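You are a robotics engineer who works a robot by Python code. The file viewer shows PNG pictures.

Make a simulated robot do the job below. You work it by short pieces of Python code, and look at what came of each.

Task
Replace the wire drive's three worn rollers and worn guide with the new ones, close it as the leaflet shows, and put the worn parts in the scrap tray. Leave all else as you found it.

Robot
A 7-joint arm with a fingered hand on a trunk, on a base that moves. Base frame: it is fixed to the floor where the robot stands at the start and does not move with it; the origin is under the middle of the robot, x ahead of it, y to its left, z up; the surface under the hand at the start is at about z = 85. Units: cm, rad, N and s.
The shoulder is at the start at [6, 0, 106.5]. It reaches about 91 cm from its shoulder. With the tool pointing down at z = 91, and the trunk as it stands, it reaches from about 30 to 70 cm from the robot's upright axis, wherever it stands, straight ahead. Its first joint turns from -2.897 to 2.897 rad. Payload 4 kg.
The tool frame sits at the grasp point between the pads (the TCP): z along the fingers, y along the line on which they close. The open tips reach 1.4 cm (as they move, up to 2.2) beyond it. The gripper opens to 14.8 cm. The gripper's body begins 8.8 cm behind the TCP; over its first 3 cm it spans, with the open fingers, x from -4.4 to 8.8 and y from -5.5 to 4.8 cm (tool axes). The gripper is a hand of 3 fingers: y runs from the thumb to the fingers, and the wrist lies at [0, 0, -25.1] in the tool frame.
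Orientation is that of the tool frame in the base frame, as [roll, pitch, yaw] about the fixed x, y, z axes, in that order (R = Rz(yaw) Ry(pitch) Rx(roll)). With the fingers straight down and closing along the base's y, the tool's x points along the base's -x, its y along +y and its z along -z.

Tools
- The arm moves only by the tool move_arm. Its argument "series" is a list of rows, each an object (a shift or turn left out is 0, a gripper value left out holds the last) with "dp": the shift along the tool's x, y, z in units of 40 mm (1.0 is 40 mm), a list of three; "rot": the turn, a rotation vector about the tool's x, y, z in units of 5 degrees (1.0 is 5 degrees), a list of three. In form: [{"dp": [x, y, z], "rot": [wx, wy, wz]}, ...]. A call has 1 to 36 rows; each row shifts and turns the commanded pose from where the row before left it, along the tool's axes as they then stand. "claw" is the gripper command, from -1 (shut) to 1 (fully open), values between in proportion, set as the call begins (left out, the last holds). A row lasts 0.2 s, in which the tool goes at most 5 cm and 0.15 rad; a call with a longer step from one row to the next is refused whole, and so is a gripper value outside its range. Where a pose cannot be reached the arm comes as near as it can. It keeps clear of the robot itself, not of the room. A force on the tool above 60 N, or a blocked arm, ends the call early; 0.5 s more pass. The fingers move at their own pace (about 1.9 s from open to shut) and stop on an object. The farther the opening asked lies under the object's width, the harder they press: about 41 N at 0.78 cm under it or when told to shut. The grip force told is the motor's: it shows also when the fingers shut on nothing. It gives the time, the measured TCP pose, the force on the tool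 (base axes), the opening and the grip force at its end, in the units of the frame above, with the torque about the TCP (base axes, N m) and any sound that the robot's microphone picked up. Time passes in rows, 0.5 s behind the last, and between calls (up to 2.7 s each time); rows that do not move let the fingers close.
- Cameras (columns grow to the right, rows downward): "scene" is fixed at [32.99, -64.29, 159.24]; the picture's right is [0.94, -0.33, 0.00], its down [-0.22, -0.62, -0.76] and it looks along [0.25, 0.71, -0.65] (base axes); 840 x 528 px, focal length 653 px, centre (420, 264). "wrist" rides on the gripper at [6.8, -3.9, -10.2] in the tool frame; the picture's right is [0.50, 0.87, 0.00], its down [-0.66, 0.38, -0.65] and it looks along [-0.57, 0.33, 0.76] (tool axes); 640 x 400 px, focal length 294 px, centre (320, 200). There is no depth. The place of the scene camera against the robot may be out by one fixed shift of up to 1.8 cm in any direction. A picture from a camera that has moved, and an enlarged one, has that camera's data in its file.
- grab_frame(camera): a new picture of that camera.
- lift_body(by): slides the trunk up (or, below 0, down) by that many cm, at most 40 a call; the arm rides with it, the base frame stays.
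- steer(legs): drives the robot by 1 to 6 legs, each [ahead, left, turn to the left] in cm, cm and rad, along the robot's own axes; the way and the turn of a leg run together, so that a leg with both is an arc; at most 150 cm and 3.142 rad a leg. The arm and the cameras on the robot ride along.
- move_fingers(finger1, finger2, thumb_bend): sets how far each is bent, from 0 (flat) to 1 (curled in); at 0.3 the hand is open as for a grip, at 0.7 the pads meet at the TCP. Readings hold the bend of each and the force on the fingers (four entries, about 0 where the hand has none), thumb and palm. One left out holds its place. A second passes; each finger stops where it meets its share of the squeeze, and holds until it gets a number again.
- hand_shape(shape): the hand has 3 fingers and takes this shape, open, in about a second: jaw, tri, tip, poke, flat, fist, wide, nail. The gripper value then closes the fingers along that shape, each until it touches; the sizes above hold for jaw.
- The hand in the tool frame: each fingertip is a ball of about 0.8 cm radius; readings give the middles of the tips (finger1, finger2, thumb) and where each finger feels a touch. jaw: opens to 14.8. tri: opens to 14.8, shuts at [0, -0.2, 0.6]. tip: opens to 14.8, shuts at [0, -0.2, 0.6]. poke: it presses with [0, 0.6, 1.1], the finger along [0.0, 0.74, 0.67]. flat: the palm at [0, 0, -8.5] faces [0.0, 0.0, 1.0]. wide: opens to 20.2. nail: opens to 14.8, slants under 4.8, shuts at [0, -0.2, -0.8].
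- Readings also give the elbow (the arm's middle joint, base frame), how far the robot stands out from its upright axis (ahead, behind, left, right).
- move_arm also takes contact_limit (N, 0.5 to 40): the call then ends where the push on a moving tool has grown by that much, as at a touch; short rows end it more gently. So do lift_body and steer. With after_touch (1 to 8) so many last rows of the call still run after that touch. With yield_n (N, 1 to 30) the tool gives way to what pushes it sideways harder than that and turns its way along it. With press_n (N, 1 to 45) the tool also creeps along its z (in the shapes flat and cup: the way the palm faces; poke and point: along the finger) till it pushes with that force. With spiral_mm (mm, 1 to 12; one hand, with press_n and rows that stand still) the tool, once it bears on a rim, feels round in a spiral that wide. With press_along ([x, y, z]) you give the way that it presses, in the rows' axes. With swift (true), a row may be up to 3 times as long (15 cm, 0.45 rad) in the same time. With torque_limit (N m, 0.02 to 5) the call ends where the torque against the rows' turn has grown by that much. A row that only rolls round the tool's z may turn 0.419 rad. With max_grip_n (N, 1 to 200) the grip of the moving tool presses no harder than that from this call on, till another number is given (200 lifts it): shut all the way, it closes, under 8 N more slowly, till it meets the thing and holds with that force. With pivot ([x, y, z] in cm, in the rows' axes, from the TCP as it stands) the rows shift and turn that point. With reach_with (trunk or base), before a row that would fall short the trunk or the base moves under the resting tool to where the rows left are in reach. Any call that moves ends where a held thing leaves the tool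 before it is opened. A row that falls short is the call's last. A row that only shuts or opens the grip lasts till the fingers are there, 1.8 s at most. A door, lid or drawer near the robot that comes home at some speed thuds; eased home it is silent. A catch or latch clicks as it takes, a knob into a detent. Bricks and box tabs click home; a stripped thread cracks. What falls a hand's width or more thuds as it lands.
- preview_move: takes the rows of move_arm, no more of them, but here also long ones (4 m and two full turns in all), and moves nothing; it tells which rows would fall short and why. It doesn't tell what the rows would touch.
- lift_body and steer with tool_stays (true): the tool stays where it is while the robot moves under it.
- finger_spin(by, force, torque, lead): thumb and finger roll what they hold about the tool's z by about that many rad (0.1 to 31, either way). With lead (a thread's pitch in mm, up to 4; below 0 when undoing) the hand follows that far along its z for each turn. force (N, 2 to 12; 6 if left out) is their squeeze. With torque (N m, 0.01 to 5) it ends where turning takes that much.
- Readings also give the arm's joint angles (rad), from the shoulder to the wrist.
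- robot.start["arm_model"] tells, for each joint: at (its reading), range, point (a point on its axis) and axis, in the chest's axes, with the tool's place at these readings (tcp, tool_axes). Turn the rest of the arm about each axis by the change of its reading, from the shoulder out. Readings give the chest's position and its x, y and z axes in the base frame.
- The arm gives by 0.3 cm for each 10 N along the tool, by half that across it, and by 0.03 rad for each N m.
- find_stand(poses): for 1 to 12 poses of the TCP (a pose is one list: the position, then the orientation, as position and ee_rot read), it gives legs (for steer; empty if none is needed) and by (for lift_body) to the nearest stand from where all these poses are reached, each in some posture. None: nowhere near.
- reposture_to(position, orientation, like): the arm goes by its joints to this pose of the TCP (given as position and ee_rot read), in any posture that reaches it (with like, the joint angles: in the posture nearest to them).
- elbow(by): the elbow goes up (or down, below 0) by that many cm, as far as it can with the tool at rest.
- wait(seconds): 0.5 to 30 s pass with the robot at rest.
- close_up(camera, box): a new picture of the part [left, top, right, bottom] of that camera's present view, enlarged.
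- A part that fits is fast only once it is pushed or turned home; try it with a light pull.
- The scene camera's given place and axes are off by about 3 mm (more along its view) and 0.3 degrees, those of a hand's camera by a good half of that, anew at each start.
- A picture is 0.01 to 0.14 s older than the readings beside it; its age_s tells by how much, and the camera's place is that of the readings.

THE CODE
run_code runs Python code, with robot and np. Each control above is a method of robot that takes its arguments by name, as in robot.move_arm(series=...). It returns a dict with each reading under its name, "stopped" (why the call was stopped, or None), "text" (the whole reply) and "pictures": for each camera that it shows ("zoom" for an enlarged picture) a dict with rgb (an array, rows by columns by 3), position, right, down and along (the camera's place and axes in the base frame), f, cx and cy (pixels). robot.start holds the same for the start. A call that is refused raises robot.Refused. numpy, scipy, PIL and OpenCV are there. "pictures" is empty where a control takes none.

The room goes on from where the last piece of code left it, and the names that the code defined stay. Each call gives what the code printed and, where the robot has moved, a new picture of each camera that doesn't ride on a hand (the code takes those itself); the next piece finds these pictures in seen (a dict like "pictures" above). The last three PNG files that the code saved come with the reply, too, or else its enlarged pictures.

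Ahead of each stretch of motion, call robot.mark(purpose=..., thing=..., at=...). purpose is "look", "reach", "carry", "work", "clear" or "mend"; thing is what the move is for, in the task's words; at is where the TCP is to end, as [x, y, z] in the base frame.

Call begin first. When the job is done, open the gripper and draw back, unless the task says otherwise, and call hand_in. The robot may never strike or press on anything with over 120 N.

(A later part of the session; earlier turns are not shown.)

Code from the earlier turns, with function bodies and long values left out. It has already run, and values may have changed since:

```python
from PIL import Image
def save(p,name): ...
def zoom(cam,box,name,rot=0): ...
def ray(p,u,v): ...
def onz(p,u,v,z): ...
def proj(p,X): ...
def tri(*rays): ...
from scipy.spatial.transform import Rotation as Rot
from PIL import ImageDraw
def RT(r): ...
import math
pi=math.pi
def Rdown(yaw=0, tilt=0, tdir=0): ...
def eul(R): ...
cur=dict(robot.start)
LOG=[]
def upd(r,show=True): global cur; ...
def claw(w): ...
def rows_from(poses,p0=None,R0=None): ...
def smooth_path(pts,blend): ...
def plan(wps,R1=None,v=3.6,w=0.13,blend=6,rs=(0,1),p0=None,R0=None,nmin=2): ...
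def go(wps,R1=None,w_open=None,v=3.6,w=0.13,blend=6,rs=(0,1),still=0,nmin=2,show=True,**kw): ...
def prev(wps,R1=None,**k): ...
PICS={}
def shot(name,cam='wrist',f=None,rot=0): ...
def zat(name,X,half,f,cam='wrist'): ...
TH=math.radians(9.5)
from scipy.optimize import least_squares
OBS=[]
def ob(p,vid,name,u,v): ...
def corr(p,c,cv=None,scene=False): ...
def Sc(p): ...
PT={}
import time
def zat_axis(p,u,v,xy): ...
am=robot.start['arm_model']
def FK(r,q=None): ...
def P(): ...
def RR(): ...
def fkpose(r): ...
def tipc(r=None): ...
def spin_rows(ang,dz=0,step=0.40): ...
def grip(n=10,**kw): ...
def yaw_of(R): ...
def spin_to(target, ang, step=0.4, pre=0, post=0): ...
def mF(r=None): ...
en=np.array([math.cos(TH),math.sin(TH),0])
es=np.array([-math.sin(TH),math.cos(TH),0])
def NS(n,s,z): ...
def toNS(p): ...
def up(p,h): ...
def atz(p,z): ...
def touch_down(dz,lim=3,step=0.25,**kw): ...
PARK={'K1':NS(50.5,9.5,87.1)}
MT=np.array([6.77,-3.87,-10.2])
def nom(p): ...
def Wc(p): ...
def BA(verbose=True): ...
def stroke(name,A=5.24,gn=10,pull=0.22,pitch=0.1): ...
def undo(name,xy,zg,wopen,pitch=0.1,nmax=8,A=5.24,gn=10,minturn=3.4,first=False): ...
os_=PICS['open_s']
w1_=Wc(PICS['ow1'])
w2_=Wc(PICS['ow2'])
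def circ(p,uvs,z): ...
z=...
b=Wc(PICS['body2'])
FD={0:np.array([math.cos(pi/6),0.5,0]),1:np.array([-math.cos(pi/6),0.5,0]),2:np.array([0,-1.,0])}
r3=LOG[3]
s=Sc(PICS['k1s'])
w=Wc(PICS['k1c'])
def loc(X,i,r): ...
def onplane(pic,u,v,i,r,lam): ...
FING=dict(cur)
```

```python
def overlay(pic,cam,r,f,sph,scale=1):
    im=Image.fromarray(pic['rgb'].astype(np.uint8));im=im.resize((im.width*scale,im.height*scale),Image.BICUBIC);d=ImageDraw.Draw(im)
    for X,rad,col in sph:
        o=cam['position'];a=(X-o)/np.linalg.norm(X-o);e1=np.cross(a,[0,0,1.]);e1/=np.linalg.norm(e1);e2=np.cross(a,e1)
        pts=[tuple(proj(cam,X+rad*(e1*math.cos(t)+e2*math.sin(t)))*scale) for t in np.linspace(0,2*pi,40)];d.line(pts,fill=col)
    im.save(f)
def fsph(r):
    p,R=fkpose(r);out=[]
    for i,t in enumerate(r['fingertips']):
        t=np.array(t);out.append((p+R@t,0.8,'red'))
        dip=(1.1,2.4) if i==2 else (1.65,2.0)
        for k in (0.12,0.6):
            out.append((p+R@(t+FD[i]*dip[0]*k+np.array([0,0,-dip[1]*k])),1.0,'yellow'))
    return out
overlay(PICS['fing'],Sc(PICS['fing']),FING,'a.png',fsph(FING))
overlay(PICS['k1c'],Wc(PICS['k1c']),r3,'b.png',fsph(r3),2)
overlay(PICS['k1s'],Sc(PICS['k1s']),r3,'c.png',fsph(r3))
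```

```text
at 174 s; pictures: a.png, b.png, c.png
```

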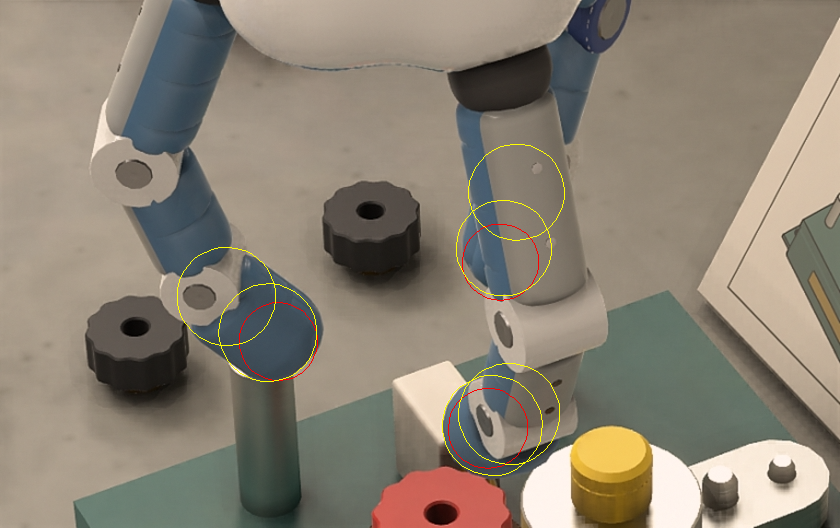

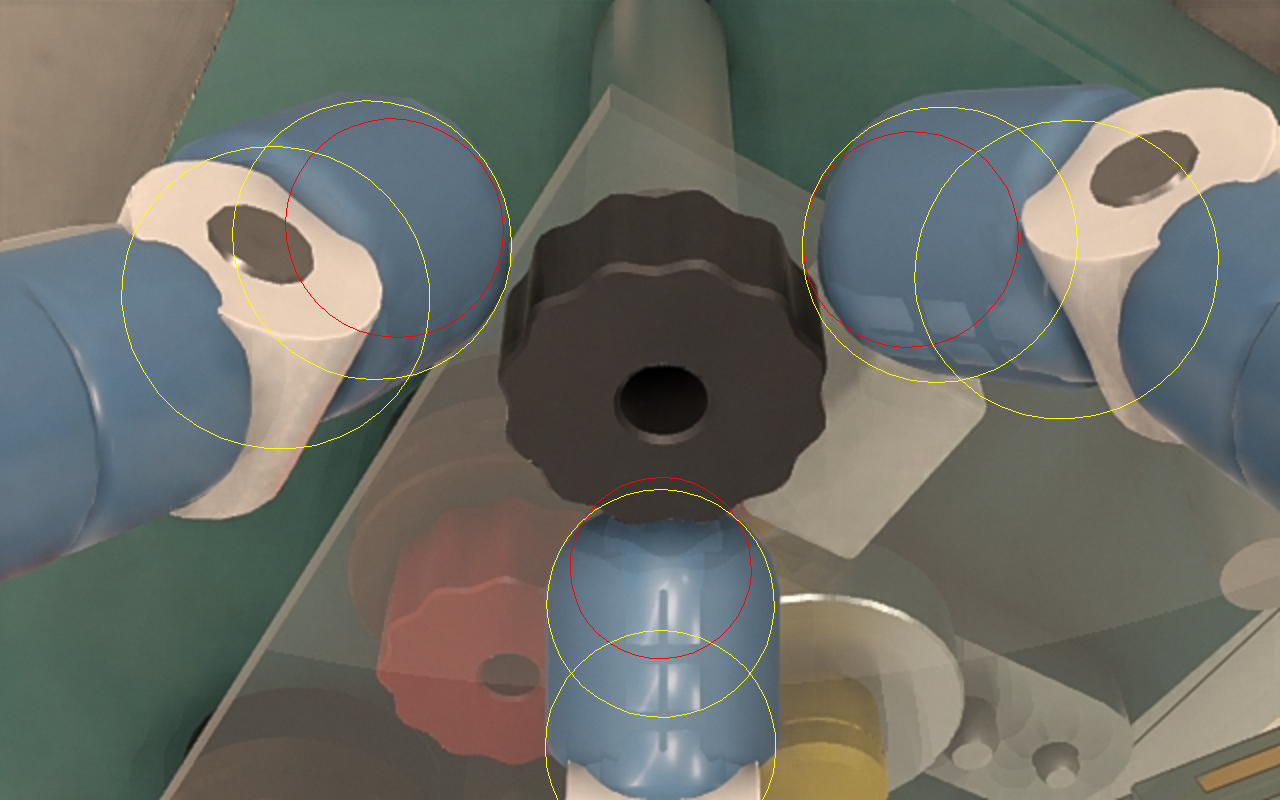

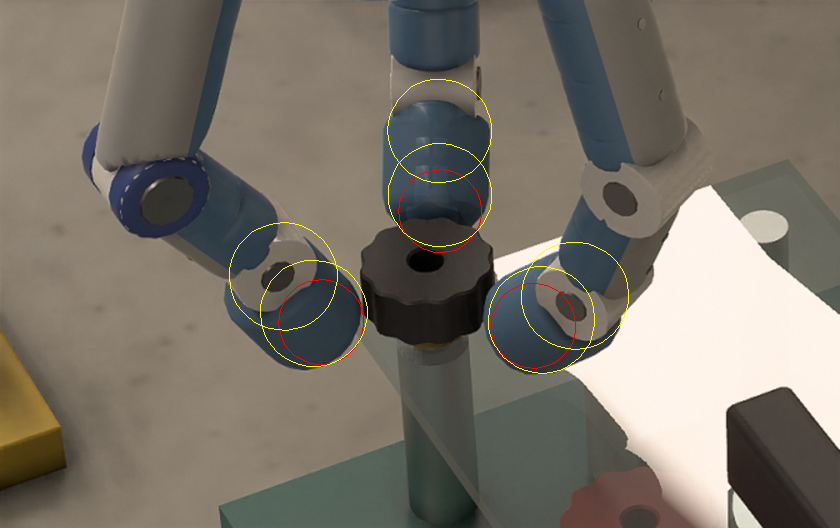

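```python
s=Sc(PICS['open_s'])
def on_s(p,u,v,sv):
    o,d=ray(p,u,v);t=(sv-o@es)/(d@es);return toNS(o+t*d)
print('pins',on_s(s,635,294,-14.83),on_s(s,685,281,-14.83),on_s(s,508,140,-8.07),on_s(s,557,128,-8.07))
print('guide R',[toNS(onz(s,*uv,94.2)) for uv in ((503,408),(553,388),(603,443),(549,461))])
print('guide L',[toNS(onz(s,*uv,94.2)) for uv in ((246,63),(291,47),(330,95),(285,112))])
def cyl(n,s,r,z0,z1):
    def f(X):
        a=np.hypot(X[...,0]-n,X[...,1]-s)-r;b=np.abs(X[...,2]-(z0+z1)/2)-(z1-z0)/2
        return np.hypot(np.maximum(a,0),np.maximum(b,0))+np.minimum(np.maximum(a,b),0)
    return f
def box(n0,n1,s0,s1,z0,z1):
    c=np.array([n0+n1,s0+s1,z0+z1])/2;h=np.abs(np.array([n1-n0,s1-s0,z1-z0]))/2
    def f(X):
        q=np.abs(X-c)-h;return np.linalg.norm(np.maximum(q,0),axis=-1)+np.minimum(q.max(-1),0)
    return f
def cone(n,s0,s1,z,r0,r1):
    def f(X):
        t=np.clip((X[...,1]-s0)/(s1-s0),0,1);rad=np.hypot(X[...,0]-n,X[...,2]-z)-(r0+(r1-r0)*t);ax=np.abs(X[...,1]-(s0+(s1-s0)*t))
        return np.hypot(np.maximum(rad,0),ax)+np.minimum(rad,0)*(ax==0)
    return f
SC=-11.45;NW=52.62;ND=50.57;NP=54.66;S1=SC+3.38;S2=SC-3.38
OB={'plate':box(45,61,-23,0,85,91.2)}
for k,sv,sg in (('1',S1,1),('2',S2,-1)):
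    OB['D'+k]=cyl(ND,sv,2.0,92.2,93.4);OB['hub'+k]=cyl(ND,sv,1.9,91.2,92.2);OB['boss'+k]=cyl(ND,sv,1.1,91.2,93.35);OB['stud'+k]=cyl(ND,sv,0.3,91.2,94.4)
    OB['R'+k]=cyl(ND,sv,1.5,93.4,94.89);OB['P'+k]=cyl(NP,sv,1.98,92.2,93.4);OB['C'+k]=cyl(NP,sv,0.9,93.4,94.87);OB['axle'+k]=cyl(NP,sv,0.4,92,94.4)
    OB['arm'+k]=box(NP-1.2,NP+5.5,sv-1.2,sv+1.2,91.2,92.2);OB['pin'+k]=cyl(57.15,sv,0.4,92,92.8);OB['pinb'+k]=cyl(58.6,sv,0.3,92,92.7)
    OB['G'+k]=box(NW-0.73,NW+0.73,SC+sg*6.08,SC+sg*8.6,91.2,94.2);OB['noz'+k]=cone(NW,SC+sg*6.08,SC+sg*4.8,92.8,0.38,0.2)
    OB['nozc'+k]=cone(NW,SC+sg*0.77,SC+sg*2.0,92.8,0.38,0.2)
    for nn in (49.04,56.2): OB['post%d%s'%(nn,k)]=cyl(nn,SC+sg*9.15,0.7,91,95.45)
OB['st1']=cyl(49.04,SC+9.15,0.3,91,96.6);OB['st2']=cyl(56.2,SC-9.15,0.3,91,96.6)
OB['G']=box(NW-0.77,NW+0.77,SC-0.77,SC+0.77,91.2,93.95)
def Rns(th,tilt=0,tdir=0):
    # th: direction of the thumb in the bench frame (from +n toward +s)
    return Rdown(th+pi/2,tilt,tdir)
def fchain(i):
    dip=np.array((1.1,2.4) if i==2 else (1.65,2.0));pip=np.array((3.1,5.1) if i==2 else (2.85,5.05))
    pts=[(dip*k,0.82+0.2*min(1,k*2.5)) for k in np.linspace(0,1,7)]+[(dip+(pip-dip)*k,1.05+0.25*k*k) for k in (0.33,0.66,1)]
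    return np.array([FD[i]*a[0]+np.array([0,0,0.6-a[1]]) for a,_ in pts]),np.array([r for _,r in pts])
FC=[fchain(i) for i in range(3)]
rg=np.arange(4.2,0.79,-0.02)
def evalg(tcp,R,target,obs,open_by=0.3,pen=0.12,common=False):
    res=[];f=OB[target] if isinstance(target,str) else target
    for i in range(3):
        X=tcp+(FD[i][None]*rg[:,None]+[0,0,0.6])@R.T;d=f(X)-0.8;j=np.argmax(d<=-pen)
        if d[j]>-pen: return None
        x=X[j];g=np.array([(f(x+e*1e-3)-f(x-e*1e-3))/2e-3 for e in np.eye(3)]);g/=np.linalg.norm(g)
        res.append((rg[j],math.degrees(math.acos(np.clip(g@(R@FD[i]),-1,1))),g[2],x[2]))
    best=(9,None);rmax=max(r[0] for r in res)
    for i in range(3):
        C,rad=FC[i];ro=(rmax if common else res[i][0])+pen+open_by
        X=np.concatenate([tcp+(C+FD[i]*r)@R.T for r in (res[i][0],(res[i][0]+ro)/2,ro)]);rr=np.tile(rad,3)
        for k in obs:
            c=(OB[k](X)-rr).min()
            if c<best[0]: best=(c,k+'/f%d'%i)
    return best,np.array(res)
def search(target,centre,obs,ztip,tilts=(0,),maxang=25,ecc=1.4,open_by=0.25,top=5,common=False,dth=5,de=0.2):
    out=[]
    for tilt in tilts:
      for tdir in ((0,) if tilt==0 else (0,pi)):
        for th in np.radians(np.arange(0,360,dth)):
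            R=Rns(th,math.radians(tilt),tdir)
            for dn in np.arange(-ecc,ecc+0.01,de):
                for ds in np.arange(-min(ecc,0.6),min(ecc,0.6)+0.01,de):
                    tcp=np.array([centre[0]+dn,centre[1]+ds,ztip])-R[:,2]*0.6
                    e=evalg(tcp,R,target,[],open_by)
                    if e is None or e[1][:,1].max()>maxang: continue
                    e=evalg(tcp,R,target,obs,open_by,common=common)
                    out.append((e[0][0],e[0][1],round(math.degrees(th)),tilt,round(tdir,1),round(dn,1),round(ds,1),e[1][:,0].round(2).tolist(),e[1][:,1].round().tolist(),e[1][:,3].round(2).tolist()))
    out.sort(key=lambda x:-x[0])
    for o in out[:top]: print('  %.2f'%o[0],*o[1:])
    return out
def without(*ks): return [k for k in OB if k not in ks]
NEAR=lambda ks:[k for k in ks if k not in('plate','pinb1','pinb2')]
t0=time.time()
print('P2 with all in place (knobs off)');o=search('P2',(NP,S2),NEAR(without('P2','C2','C1','R1','R2','axle2')),93.2,maxang=35,dth=10,top=4)
print(time.time()-t0)
```

```text
pins [ 57.477 -14.83   92.841] [ 59.046 -14.83   92.566] [57.448 -8.07  92.861] [59.028 -8.07  92.612]
guide R [array([ 51.79 , -17.756,  94.2  ]), array([ 53.229, -17.769,  94.2  ]), array([ 53.392, -19.954,  94.2  ]), array([ 51.922, -19.825,  94.2  ])]
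guide L [array([51.859, -3.083, 94.2  ]), array([53.263, -3.084, 94.2  ]), array([53.309, -5.377, 94.2  ]), array([51.908, -5.4  , 94.2  ])]
P2 with all in place (knobs off)
  -0.42 pin2/f0 120 0 0 1.4 -0.2 [1.24, 2.84, 3.28] [4.0, 30.0, 25.0] [93.2, 93.2, 93.2]
  -0.42 pin2/f1 240 0 0 1.4 0.2 [2.84, 1.24, 3.28] [30.0, 4.0, 25.0] [93.2, 93.2, 93.2]
  -0.42 G/f0 240 0 0 1.4 0.0 [3.06, 1.24, 3.06] [27.0, 0.0, 27.0] [93.2, 93.2, 93.2]
  -0.43 G/f2 120 0 0 1.4 -0.4 [1.22, 2.6, 3.5] [9.0, 32.0, 22.0] [93.2, 93.2, 93.2]
14.39684510231018
at 174 s; pictures: none, as the robot has not moved
```

```python
OB['pin1']=cyl(57.46,S1,0.38,92,92.85);OB['pin2']=cyl(57.46,S2,0.38,92,92.85)
off=['C1','C2','R1','R2']
t0=time.time()
for zt in (93.65,93.85):
    print('G, all in place',zt);o=search('G',(NW,SC),NEAR(without('G',*off)),zt,maxang=65,ecc=1.0,dth=15,top=3,open_by=0.15)
print('G tilt');o=search('G',(NW,SC),NEAR(without('G',*off)),93.45,tilts=(12,),maxang=65,ecc=1.0,dth=30,top=4,open_by=0.15)
gone=['G','nozc1','nozc2']
print('D2, all in place');o=search('D2',(ND,S2),NEAR(without('D2','hub2','boss2',*off)),93.2,maxang=35,dth=10,top=3)
print('D2, no G');o=search('D2',(ND,S2),NEAR(without('D2','hub2','boss2',*off,*gone)),93.15,maxang=25,dth=10,top=3)
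print('P2, no G');o=search('P2',(NP,S2),NEAR(without('P2',*off,*gone)),93.2,maxang=25,dth=10,top=3)
print('P2, no G, no D2');o=search('P2',(NP,S2),NEAR(without('P2','D2',*off,*gone)),93.2,maxang=25,dth=10,top=3)
print(time.time()-t0)
```

```text
G, all in place 93.65
  -0.25 nozc2/f0 30 0 0 -0.0 -0.6 [0.84, 1.66, 1.66] [0.0, 30.0, 30.0] [93.65, 93.65, 93.65]
  -0.25 nozc1/f2 90 0 0 -0.0 0.6 [1.66, 1.66, 0.84] [30.0, 30.0, 0.0] [93.65, 93.65, 93.65]
  -0.25 nozc2/f1 150 0 0 -0.0 -0.6 [1.66, 0.84, 1.66] [30.0, 0.0, 30.0] [93.65, 93.65, 93.65]
G, all in place 93.85
  -0.05 nozc2/f0 30 0 0 -0.0 -0.6 [0.84, 1.66, 1.66] [0.0, 30.0, 30.0] [93.85, 93.85, 93.85]
  -0.05 nozc1/f2 90 0 0 -0.0 0.6 [1.66, 1.66, 0.84] [30.0, 30.0, 0.0] [93.85, 93.85, 93.85]
  -0.05 nozc2/f1 150 0 0 -0.0 -0.6 [1.66, 0.84, 1.66] [30.0, 0.0, 30.0] [93.85, 93.85, 93.85]
G tilt
  -0.32 P2/f0 60 12 0 -0.6 0.0 [1.66, 0.86, 1.66] [30.0, 12.0, 30.0] [93.62, 93.27, 93.62]
  -0.32 P1/f0 180 12 0 -0.6 0.0 [1.66, 1.66, 0.86] [30.0, 30.0, 12.0] [93.62, 93.62, 93.27]
  -0.32 P1/f1 300 12 0 -0.6 0.0 [0.86, 1.66, 1.66] [12.0, 30.0, 30.0] [93.27, 93.62, 93.62]
  -0.34 D2/f0 0 12 3.1 0.6 0.0 [1.66, 1.66, 0.86] [30.0, 30.0, 12.0] [93.62, 93.62, 93.27]
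D2, all in place
  -0.37 G2/f0 60 0 0 -1.4 -0.2 [2.86, 1.26, 3.3] [29.0, 4.0, 25.0] [93.2, 93.2, 93.2]
  -0.38 G2/f2 300 0 0 -1.4 0.2 [1.26, 2.86, 3.3] [4.0, 29.0, 25.0] [93.2, 93.2, 93.2]
  -0.42 G/f1 300 0 0 -1.4 0.0 [1.26, 3.08, 3.08] [0.0, 27.0, 27.0] [93.2, 93.2, 93.2]
D2, no G
  0.41 G2/f2 280 0 0 -0.8 0.4 [1.78, 2.9, 3.1] [2.0, 18.0, 16.0] [93.15, 93.15, 93.15]
  0.40 post492/f2 280 0 0 -1.0 0.6 [1.52, 2.82, 3.28] [5.0, 24.0, 19.0] [93.15, 93.15, 93.15]
  0.39 P2/f1 280 0 0 -0.8 0.2 [1.84, 3.06, 2.9] [2.0, 15.0, 16.0] [93.15, 93.15, 93.15]
P2, no G
  0.17 G2/f2 260 0 0 0.6 0.6 [2.58, 1.86, 3.3] [19.0, 8.0, 11.0] [93.2, 93.2, 93.2]
  0.12 pin2/f2 20 0 0 0.8 0.6 [3.3, 2.7, 1.68] [15.0, 21.0, 6.0] [93.2, 93.2, 93.2]
  0.12 pin2/f0 140 0 0 0.8 0.6 [1.68, 3.3, 2.7] [6.0, 15.0, 21.0] [93.2, 93.2, 93.2]
P2, no G, no D2
  0.31 G2/f2 270 0 0 -0.0 0.6 [2.3, 2.3, 3.24] [11.0, 11.0, 0.0] [93.2, 93.2, 93.2]
  0.26 arm2/f1 270 0 0 -0.0 0.4 [2.42, 2.42, 3.04] [8.0, 8.0, 0.0] [93.2, 93.2, 93.2]
  0.22 arm2/f1 270 0 0 -0.0 0.2 [2.54, 2.54, 2.84] [4.0, 4.0, 0.0] [93.2, 93.2, 93.2]
67.97730588912964
at 174 s; pictures: none, as the robot has not moved
```

```python
for tg,sv in (('C1',S1),('C2',S2)):
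    print(tg)
    for th in range(0,360,15):
        R=Rns(math.radians(th));e=evalg(np.array([NP,sv,94.45+0.6]),R,tg,NEAR(without(tg,'axle1','axle2','P1','P2')),0.45)
        print(th,round(e[0][0],2),e[0][1],end=' | ')
    print()
print(math.degrees(math.atan2(*( (-RR()[:,1])@es,(-RR()[:,1])@en))),cur['joint angles'])
```

```text
C1
0 -0.05 G1/f1 | 15 0.19 G/f0 | 30 -0.23 R1/f1 | 45 -0.71 R1/f1 | 60 -0.76 R1/f1 | 75 -0.71 R1/f1 | 90 -0.23 R1/f1 | 105 0.17 G1/f2 | 120 0.06 G1/f2 | 135 0.19 G/f1 | 150 -0.11 R1/f2 | 165 -0.52 R1/f2 | 180 -0.63 R1/f2 | 195 -0.52 R1/f2 | 210 -0.11 R1/f2 | 225 0.07 G1/f0 | 240 -0.05 G1/f0 | 255 0.22 G/f2 | 270 -0.23 R1/f0 | 285 -0.71 R1/f0 | 300 -0.76 R1/f0 | 315 -0.71 R1/f0 | 330 -0.23 R1/f0 | 345 0.07 G1/f1 | 
C2
0 -0.05 G2/f0 | 15 0.07 G2/f0 | 30 -0.23 R2/f1 | 45 -0.71 R2/f1 | 60 -0.76 R2/f1 | 75 -0.71 R2/f1 | 90 -0.23 R2/f1 | 105 0.22 G/f2 | 120 -0.05 G2/f1 | 135 0.07 G2/f1 | 150 -0.11 R2/f2 | 165 -0.52 R2/f2 | 180 -0.63 R2/f2 | 195 -0.52 R2/f2 | 210 -0.11 R2/f2 | 225 0.19 G/f0 | 240 0.06 G2/f2 | 255 0.17 G2/f2 | 270 -0.23 R2/f0 | 285 -0.71 R2/f0 | 300 -0.76 R2/f0 | 315 -0.71 R2/f0 | 330 -0.23 R2/f0 | 345 0.19 G/f1 | 
29.452749542520532 [-0.386, 0.37, -0.482, 1.712, 0.194, 1.105, 2.306]
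at 174 s; pictures: none, as the robot has not moved
```

```python
def Rb(thdeg,tilt=0,tdir=0): return Rdown(math.radians(thdeg)+TH+pi/2,tilt,tdir+TH)
def thumb_dir(): v=-RR()[:,1];return math.degrees(math.atan2(v@es,v@en))%360
C1=NS(NP,S1,94.87);C2=NS(NP,S2,94.87)
robot.mark(purpose='reach',thing='left yellow cap',at=atz(C1,95.05).tolist())
go([atz(C1,99.5),atz(C1,96.8)],Rb(12),w_open=2.8,v=2,blend=2.5,still=1)
z=zat('c1a',C1,60,'a.png');print(toNS(P()),thumb_dir(),proj(Wc(z),C1))
go([atz(C1,95.05)],Rb(12),v=0.6,contact_limit=4)
grip(14)
print(toNS(P()),toNS(tipc()[0]),cur.get('touch'))
zat('c1s',C1,35,'b.png',cam='scene')
```

```text
t 175.3 pos [55.23, 0.93, 96.91] rot [3.139, -0.009, -1.192] F [-0.1, -0.1, -0.1] M [0.01, -0.02, 0.0] w 2.76 gf 0.1 stop None
    ["joints allow a turn about the tool's z of: [0.873, -6.283]"]
[54.666 -8.192 96.906] 12.15547255888332 [317.304 189.44 ]
t 176.9 pos [55.25, 1.1, 95.01] rot [3.136, 0.004, -1.199] F [-0.4, -0.2, -0.3] M [-0.03, -0.02, 0.03] w 2.76 gf 0.0 stop None
    ["joints allow a turn about the tool's z of: [0.873, -6.283]"]
t 178.0 pos [55.27, 1.11, 94.99] rot [3.138, 0.004, -1.199] F [0.5, 0.9, 0.6] M [0.01, -0.03, -0.02] w 1.33 gf 9.9 stop None
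    ['mean force: [0.31, 0.16, 0.26]', 'touch: [[0.94, 0.6, 0.48], [-0.7, 0.52, 0.56], [-0.04, -0.88, 0.62]]', "joints allow a turn about the tool's z of: [0.873, -6.283]"]
   centre [55.205  0.942 94.422] [0.103 0.093] 1.49 ff [7.5, 7.7, 0.0, 0.1, 8.5, 0.1]
[54.675 -8.063 94.979] [54.603 -8.183 94.422] [[0.94, 0.6, 0.48], [-0.7, 0.52, 0.56], [-0.04, -0.88, 0.62]]
at 178 s; pictures: scene, a.png, b.png
```

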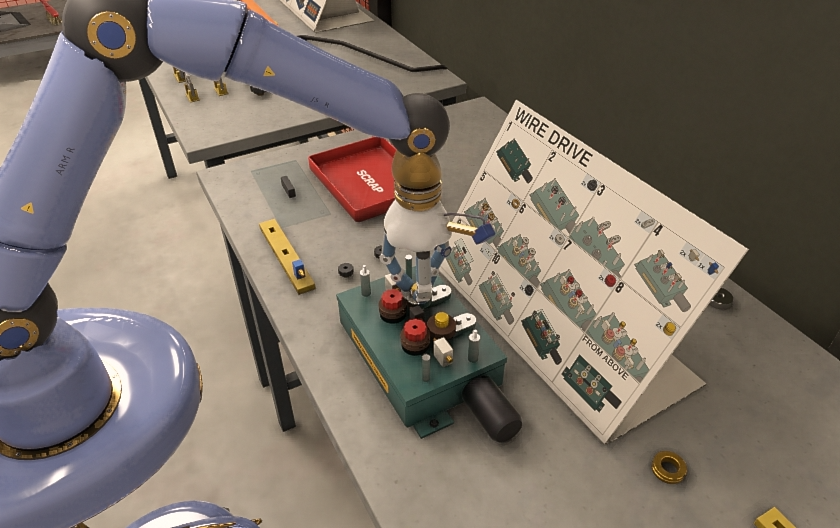

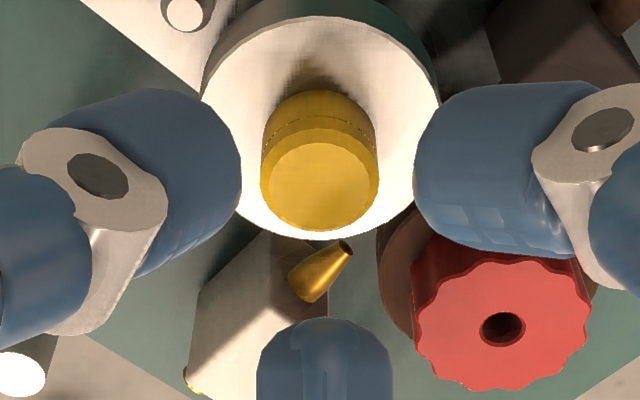

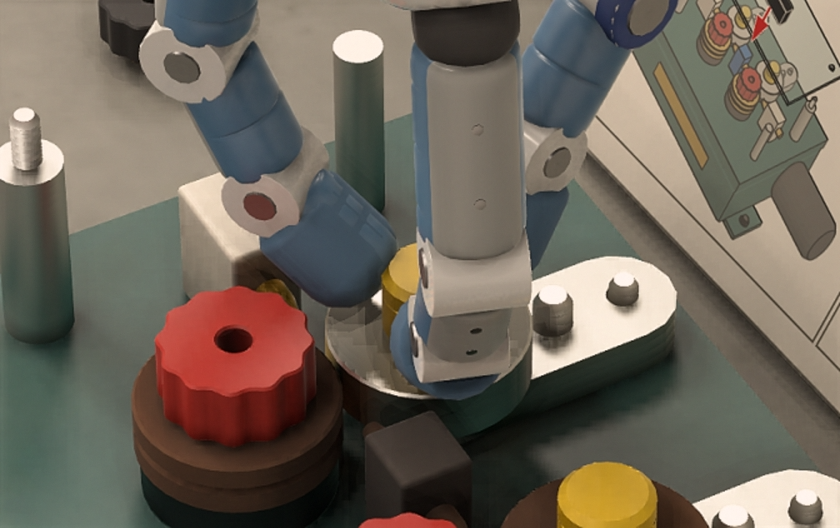

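```python
HOME={'C1':(tipc()[0],P()[2])}
robot.mark(purpose='work',thing='left yellow cap',at=up(P(),2.2).tolist())
r=go([up(P(),2.2)],v=0.25,contact_limit=16,still=2)
print(toNS(P()),toNS(tipc()[0]),cur.get('touch'),cur['finger forces'])
zat('c1s2',C1,35,'b.png',cam='scene');zat('c1b',up(P(),-0.5),70,'a.png')
```

```text
t 180.9 pos [55.25, 1.01, 97.22] rot [3.138, 0.004, -1.199] F [-0.6, 0.1, -2.3] M [-0.03, 0.01, -0.01] w 1.33 gf 13.7 stop None
    ['mean force: [-0.28, -0.21, -1.46]', 'touch: [[0.88, 0.49, 0.47], [-0.78, 0.35, 0.57], [-0.03, -0.75, 0.56]]', "joints allow a turn about the tool's z of: [0.873, -6.283]"]
[54.697 -8.016 97.236] [54.616 -8.104 96.743] [[0.88, 0.49, 0.47], [-0.78, 0.35, 0.57], [-0.03, -0.75, 0.56]] [11.7, 11.9, 0.0, 0.1, 11.8, 0.0]
at 181 s; pictures: scene, b.png, a.png
```

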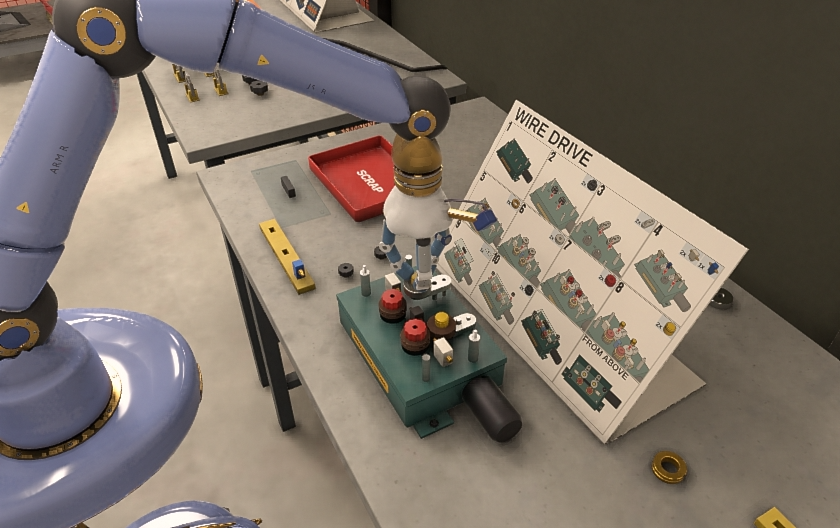

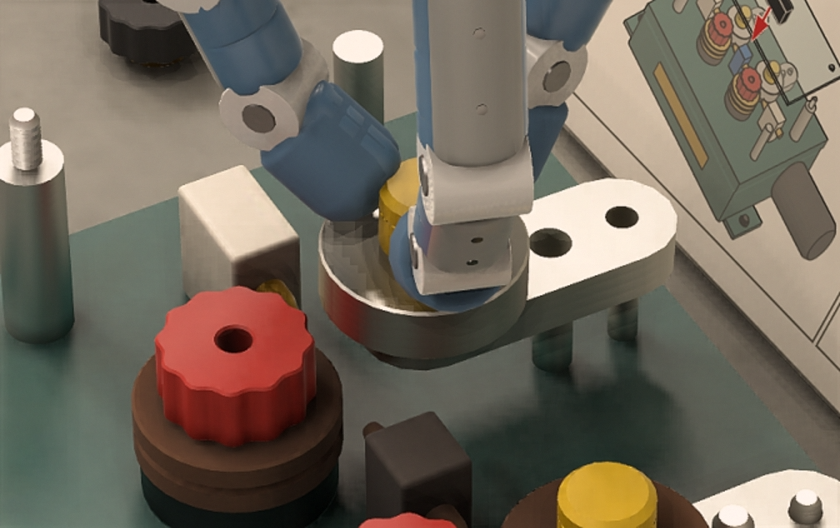

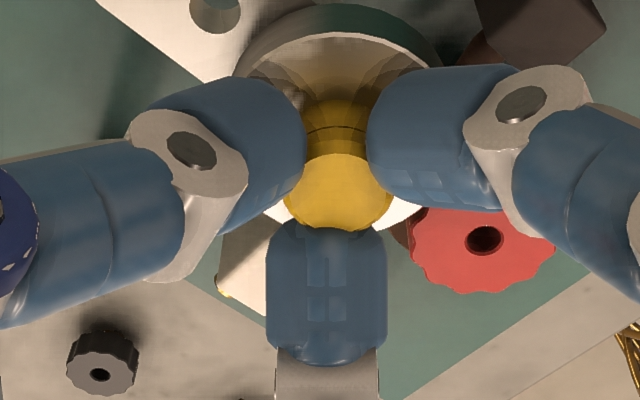

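```python
PARK['A1']=NS(49.5,17.5,89.25)
robot.mark(purpose='carry',thing='left pressure arm with its roller and cap',at=PARK['A1'].tolist())
go([atz(P(),102.5),atz(PARK['A1'],102.5),atz(PARK['A1'],90.8)],Rb(12),v=2.8,blend=4)
zat('a1s',up(P(),-2.5)+en*1.5,30,'b.png',cam='scene');zat('a1w',up(P(),-1.5)+en*1.5,130,'a.png')
print(toNS(P()),toNS(tipc()[0]))
```

```text
t 184.9 pos [45.89, 25.38, 90.79] rot [-3.14, 0.002, -1.197] F [0.1, 1.0, -1.9] M [0.01, 0.05, 0.0] w 1.36 gf 13.9 stop None
    ['touch: [[0.83, 0.61, 0.44], [-0.67, 0.52, 0.51], [0.01, -0.69, 0.52]]', "joints allow a turn about the tool's z of: [0.524, -6.283]"]
[49.433 17.749 90.919] [49.348 17.702 90.425]
at 185 s; pictures: scene, b.png, a.png
```

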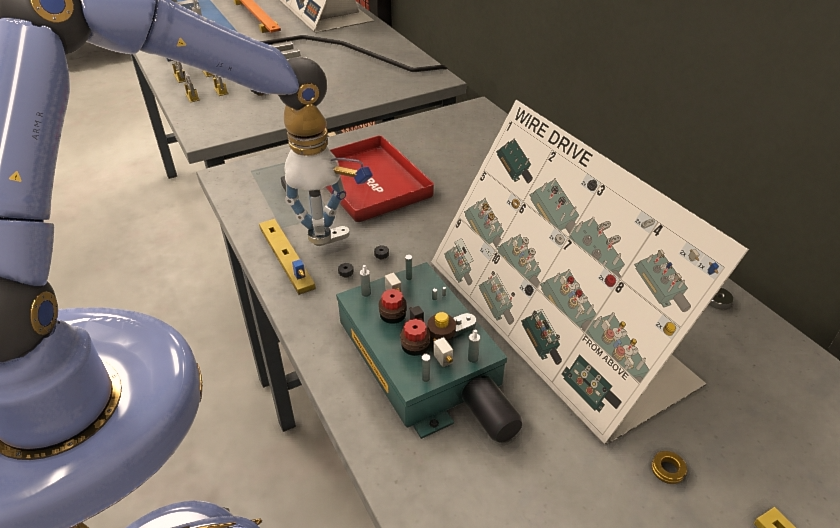

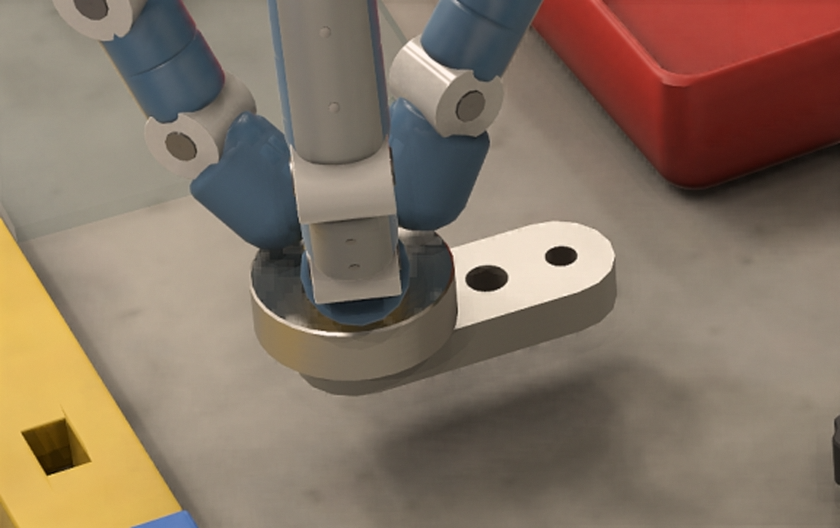

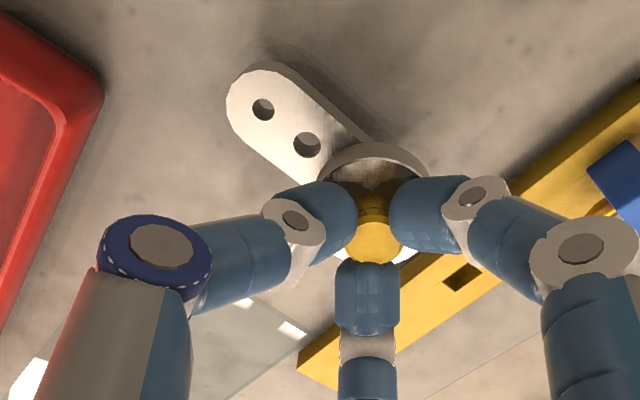

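```python
touch_down(2.4,5)
print(toNS(P()),toNS(tipc()[0]))
PARK['A1']=atz(tipc()[0],P()[2])
zat('a1w2',up(P(),-1.5)+en*1.5,130,'a.png')
robot.mark(purpose='clear',thing='left pressure arm',at=up(P(),6).tolist())
upd(robot.move_arm(series=[{},{}],claw=claw(3.0)))
zat('a1w3',up(P(),-1.5)+en*1.5,130,'a.png')
zoom('scene',[625,205,665,235],'b.png');zoom('scene',[590,305,670,365],'c.png')
```

```text
t 187.5 pos [45.9, 25.5, 89.0] rot [-3.138, 0.002, -1.197] F [-1.4, 0.5, -0.4] M [0.0, -0.02, -0.05] w 1.35 gf 14.1 stop stopped in row 10: the force on the tool changed by as much as was asked; the commanded pose now lies on the row's line, as far along as the tool got
    ['touch: [[0.74, 0.6, 0.4], [-0.69, 0.46, 0.51], [-0.02, -0.74, 0.49]]', "joints allow a turn about the tool's z of: [0.524, -6.283]", "stopped in row 10: the force on the tool changed by as much as was asked; the commanded pose now lies on the row's line, as far along as the tool got"]
[49.393 17.723 89.044] [49.308 17.676 88.55 ]
t 188.8 pos [45.87, 25.28, 89.04] rot [-3.138, 0.002, -1.197] F [-0.6, 0.2, 0.3] M [-0.01, -0.02, -0.04] w 3.08 gf 0.0 stop None
    ['mean force: [0.25, 0.15, 0.29]', "joints allow a turn about the tool's z of: [0.524, -6.283]"]
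at 189 s; pictures: scene, a.png, b.png, c.png
```

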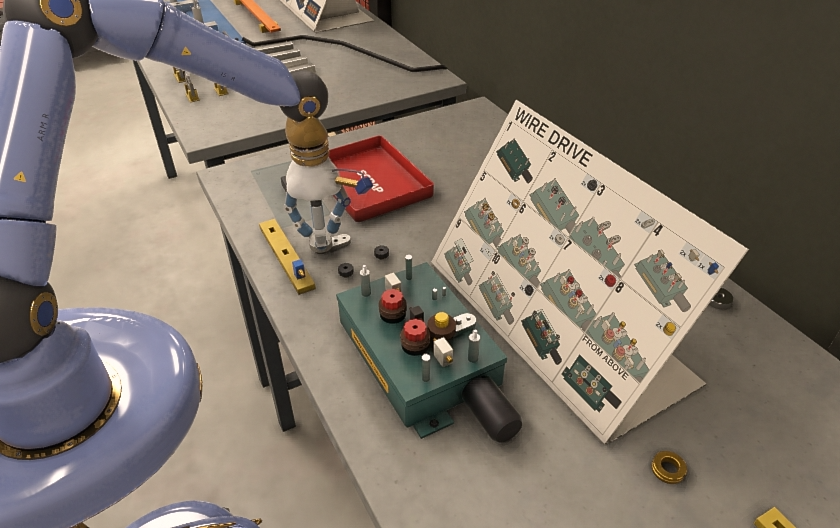

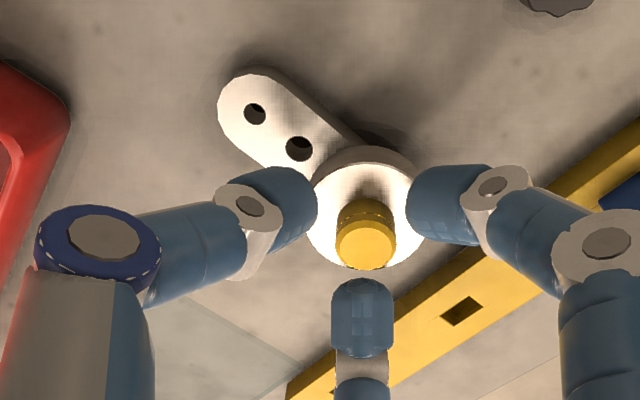

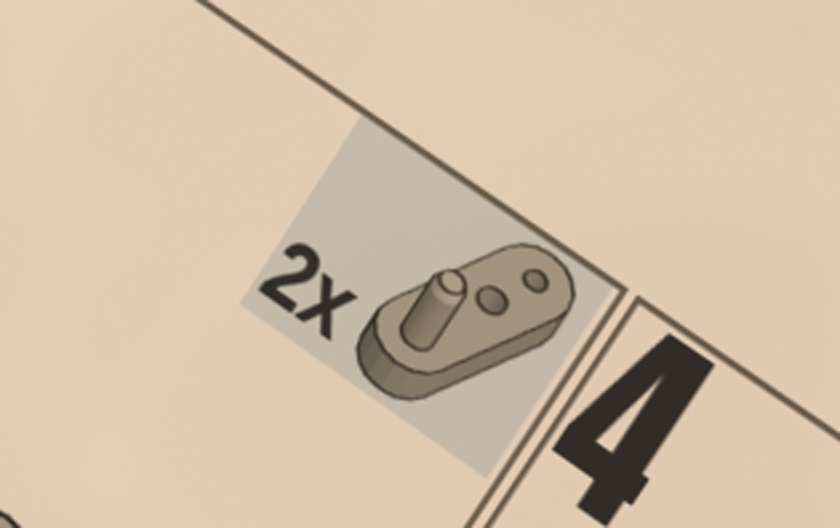

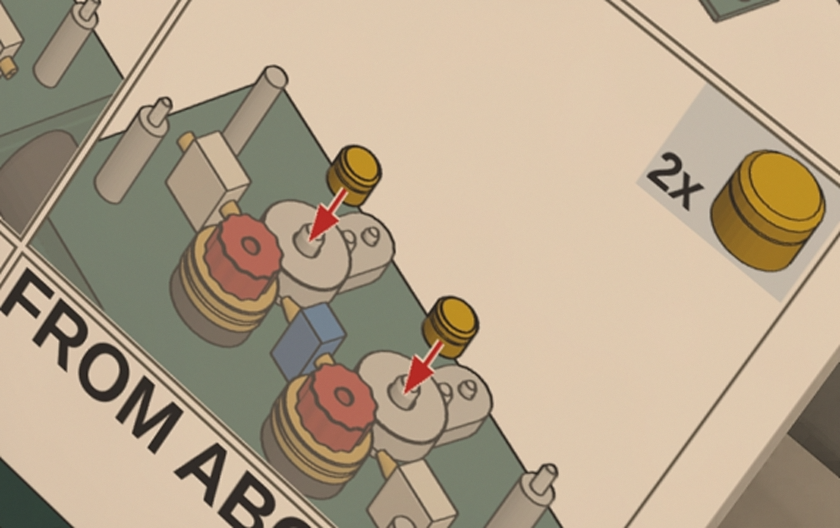

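```python
def clear_at(tcp,R,rad,obs):
    best=(9,None)
    for i in range(3):
        C,rr=FC[i];X=np.array(tcp)+(C+FD[i]*(rad[i] if np.ndim(rad) else rad))@R.T
        for k in obs:
            c=(OB[k](X)-rr).min()
            if c<best[0]: best=(round(c,2),k+'/f%d'%i)
    return best
A1=['C1','P1','axle1','arm1']
obs=without('R1','stud1',*A1)
print([min(clear_at([ND,S1,z],Rns(math.radians(t)),r,obs) for t in range(0,360,5)) for z,r in ((95.25,2.1),(95.25,2.75),(95.9,2.75))],clear_at([ND,S1,95.25],Rns(math.radians(30)),2.75,obs),clear_at([ND,S1,95.35],Rns(math.radians(330)),2.75,obs))
R1=NS(ND,S1,94.89);R2=NS(ND,S2,94.89)
robot.mark(purpose='reach',thing='left red roller knob',at=atz(R1,95.25).tolist())
go([atz(P(),101),atz(R1,101),atz(R1,97.0)],Rb(30),w_open=3.9,blend=4,still=1)
z=zat('r1b',R1,60,'a.png');print(toNS(P()),thumb_dir(),proj(Wc(z),R1),cur['joint angles'])
```

```text
[(np.float64(0.1), 'G1/f0'), (np.float64(-0.3), 'G1/f0'), (np.float64(0.31), 'G1/f0')] (np.float64(0.58), 'G1/f2') (np.float64(0.61), 'G1/f1')
t 192.1 pos [51.34, 0.25, 97.01] rot [3.139, 0.005, -0.881] F [-0.5, 0.1, -0.2] M [-0.01, 0.0, -0.01] w 3.9 gf 0.2 stop None
    ["joints allow a turn about the tool's z of: [1.396, -5.585]"]
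[50.562 -8.126 97.071] 29.942903872764603 [333.422 185.156] [-0.654, 0.527, -0.867, 1.751, 0.452, 1.08, 2.086]
at 192 s; pictures: scene, a.png
```

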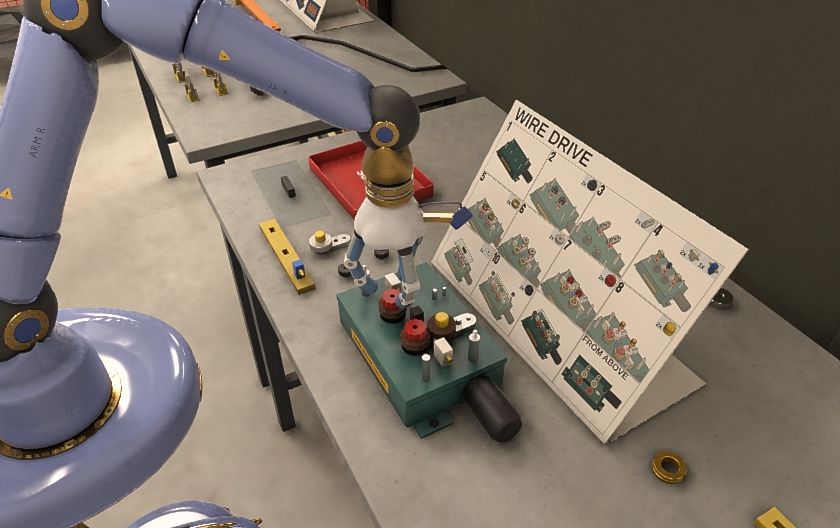

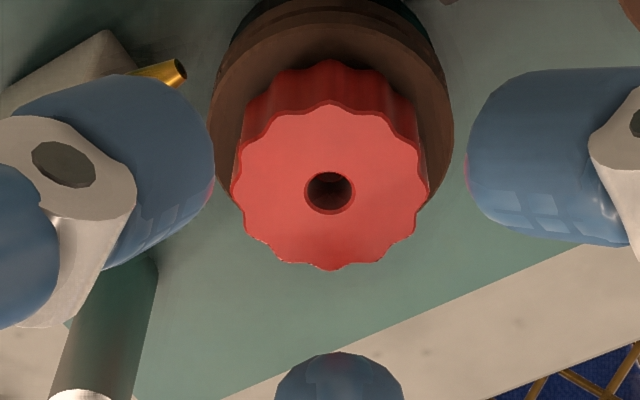

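```python
AX0=np.array([np.array(a)/np.linalg.norm(a) for a in am['axis']]);PT0=np.array(am['point'],float);AT0=np.array(am['at']);TCP0=np.array(am['tcp']);TA0=np.array(am['tool_axes']).T
U,_,Vt=np.linalg.svd(TA0);TA0=U@Vt
KP=np.zeros(7*7+6)
def FKb(Q,Cp,Ca,kp):
    n=len(Q);R=np.tile(np.eye(3),(n,1,1));t=np.zeros((n,3));k=kp[:49].reshape(7,7);pts=[]
    for i in range(7):
        a=AX0[i]+k[i,:3];a=a/np.linalg.norm(a);p=PT0[i]+k[i,3:6];pts.append(R@p+t)
        Ri=Rot.from_rotvec(a[None]*((Q[:,i]-AT0[i])*(1+k[i,6]))[:,None]).as_matrix();t=np.einsum('nij,nj->ni',R,p-Ri@p)+t;R=R@Ri
    X=Cp+np.einsum('nij,nj->ni',Ca,R@(TCP0+kp[49:52])+t)
    return X,Ca@R@(Rot.from_rotvec(kp[52:]).as_matrix()@TA0),[Cp+np.einsum('nij,nj->ni',Ca,p) for p in pts]
def arrs(L):
    return np.array([l['joint angles'] for l in L]),np.array([l['chest position'] for l in L]),np.array([np.array(l['chest axes']).T for l in L])
def fitFK():
    global KP
    L=[l for l in LOG if 'joint angles' in l];Q,Cp,Ca=arrs(L);Pm=np.array([l['position'] for l in L]);Rm=np.array([RT(l) for l in L])
    sg=np.r_[np.tile([.002,.002,.002,.1,.1,.1,.001],7),.1,.1,.1,.002,.002,.002]
    def res(kp):
        X,R,_=FKb(Q,Cp,Ca,kp);return np.r_[((X-Pm)/0.07).ravel(),(Rot.from_matrix(R@Rm.transpose(0,2,1)).as_rotvec()/0.0015).ravel(),kp/sg]
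    r0=res(KP*0)[:3*len(L)].reshape(-1,3)*0.07
    o=least_squares(res,KP,x_scale=sg);KP=o.x;r1=o.fun[:3*len(L)].reshape(-1,3)*0.07
    print(len(L),'before',r0.mean(0),r0.std(0),'after',r1.std(0),'rot',o.fun[3*len(L):6*len(L)].std()*0.0015)
    return r0,r1
r0,r1=fitFK()
print(np.c_[r0,r1][-25:])
def FK(r,q=None):
    Q,Cp,Ca=arrs([r])
    if q is not None: Q=np.array([q])
    X,R,pts=FKb(Q,Cp,Ca,KP);return X[0],R[0],[p[0] for p in pts]
print(toNS(P()))
```

```text
56 before [ 0.004  0.04  -0.007] [0.065 0.101 0.058] after [0.064 0.087 0.057] rot 0.0012951801772963611
[[ 0.055  0.07  -0.108  0.06   0.012 -0.079]
 [ 0.018  0.185  0.021  0.029  0.148  0.026]
 [-0.053  0.159 -0.055 -0.043  0.121 -0.05 ]
 [-0.059  0.08   0.115 -0.053  0.023  0.143]
 [-0.089 -0.032 -0.001 -0.084 -0.089  0.03 ]
 [ 0.03   0.206  0.01   0.003  0.147  0.026]
 [ 0.058  0.126  0.046  0.032  0.066  0.06 ]
 [-0.05   0.064 -0.005 -0.076  0.003  0.009]
 [ 0.099  0.077 -0.009  0.079  0.064  0.006]
 [-0.068  0.131  0.041 -0.087  0.114  0.048]
 [-0.057  0.143  0.011 -0.076  0.126  0.018]
 [ 0.06   0.042 -0.019  0.04   0.028 -0.007]
 [ 0.049  0.084  0.042  0.03  -0.009  0.099]
 [ 0.007  0.132 -0.161 -0.011  0.042 -0.112]
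 [ 0.067  0.083  0.002  0.052 -0.008  0.049]
 [ 0.046  0.018 -0.018  0.031 -0.072  0.029]
 [-0.045  0.024 -0.077 -0.041  0.029 -0.078]
 [ 0.038  0.012 -0.004  0.045 -0.023 -0.005]
 [-0.036 -0.023 -0.02  -0.026 -0.068 -0.023]
 [-0.014 -0.039 -0.011 -0.004 -0.083 -0.014]
 [ 0.02   0.111  0.016  0.028  0.076  0.018]
 [-0.064  0.284  0.129 -0.043  0.153  0.125]
 [-0.109  0.133  0.044 -0.079 -0.008  0.038]
 [-0.105  0.299  0.022 -0.076  0.158  0.016]
 [-0.13   0.08   0.061 -0.145  0.034  0.043]]
[50.539 -8.17  97.053]
at 192 s; pictures: none, as the robot has not moved
```

```python
def fkpose(r):
    p,R,_=FK(r);U,_,Vt=np.linalg.svd(R);R=Rot.from_matrix(np.array([U@Vt,RT(r)])).mean().as_matrix()
    return 0.45*p+0.55*np.array(r['position']),R
def P(): return fkpose(cur)[0]
def RR(): return fkpose(cur)[1]
def tagp(p):
    p['R']=RR();p['tcp']=P()
    if p['f']>0 and np.linalg.norm(p['position']-p['tcp'])<20: p['tcp']=0.7*P()+0.3*(p['position']-p['R']@MT)
    return p
def shot(name,cam='wrist',f=None,rot=0):
    p=tagp(robot.grab_frame(camera=cam)['pictures'][cam]); PICS[name]=p
    if f: Image.fromarray(p['rgb'].astype(np.uint8)).rotate(rot).save(f)
    return p
def zat(name,X,half,f,cam='wrist'):
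    p=tagp(robot.grab_frame(camera=cam)['pictures'][cam])
    u,v=proj(Sc(p) if cam=='scene' else Wc(p),X); H,W=p['rgb'].shape[:2]; hw=half*1.6
    u=np.clip(u,hw,W-hw);v=np.clip(v,half,H-half)
    z=tagp(robot.close_up(camera=cam,box=[int(u-hw),int(v-half),int(u+hw),int(v+half)])['pictures']['zoom']);PICS[name]=z
    if f: Image.fromarray(z['rgb'].astype(np.uint8)).save(f)
    return z
z=zat('r1b',R1,60,None);print(toNS(P()),toNS(onz(Wc(z),330,193,94.89)),proj(Wc(z),R1))
go([atz(R1,95.22)],Rb(30),v=0.7,contact_limit=4)
robot.mark(purpose='work',thing='left red roller knob',at=atz(R1,95.9).tolist())
grip(10);print(toNS(P()),toNS(tipc()[0]),cur.get('touch'))
zat('r1s',R1,30,'b.png',cam='scene')
r=upd(robot.move_arm(series=spin_rows(-5.24,-0.12)+[{}]*3,torque_limit=0.5))
print(toNS(P()),toNS(tipc()[0]),thumb_dir(),cur['joint angles'])
zat('r1s2',R1,30,'c.png',cam='scene')
```

```text
[50.615 -8.201 97.03 ] [50.654 -8.241 94.89 ] [322.78  202.145]
t 193.5 pos [51.26, 0.39, 95.26] rot [-3.138, -0.006, -0.879] F [0.5, 0.6, -0.5] M [-0.01, -0.01, -0.02] w 3.9 gf 0.1 stop None
    ["joints allow a turn about the tool's z of: [1.396, -6.283]"]
t 194.9 pos [51.25, 0.39, 95.23] rot [-3.138, -0.006, -0.879] F [-2.0, 0.0, -0.5] M [0.02, 0.03, 0.0] w 2.67 gf 6.5 stop None
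    ['mean force: [-0.46, 0.11, 0.23]', 'touch: [[1.15, 0.8, 0.62], [-1.31, 0.86, 0.6], [-0.07, -1.4, 0.62]]', "joints allow a turn about the tool's z of: [1.396, -6.283]"]
   centre [51.201  0.362 94.739] [-0.016  0.043] 1.96 ff [5.9, 6.8, 0.1, 0.0, 4.7, 0.0]
[50.6   -8.084 95.256] [50.558 -8.094 94.739] [[1.15, 0.8, 0.62], [-1.31, 0.86, 0.6], [-0.07, -1.4, 0.62]]
t 198.6 pos [51.13, 0.56, 95.78] rot [-3.13, 0.001, -1.92] F [-2.8, 4.6, 10.3] M [0.0, 0.02, -0.02] w 2.43 gf 9.9 stop None
    ['mean force: [-3.06, 4.78, 9.82]', 'touch: [[0.97, 1.0, 1.33], [-1.05, 0.73, 1.2], [0.01, -1.47, 1.18]]', "joints allow a turn about the tool's z of: [6.283, -1.047]"]
[50.639 -7.938 95.79 ] [50.45  -8.02  95.459] 330.50839080692265 [0.176, 0.405, 0.237, 1.785, -0.119, 0.953, -2.683]
at 199 s; pictures: scene, b.png, c.png
```

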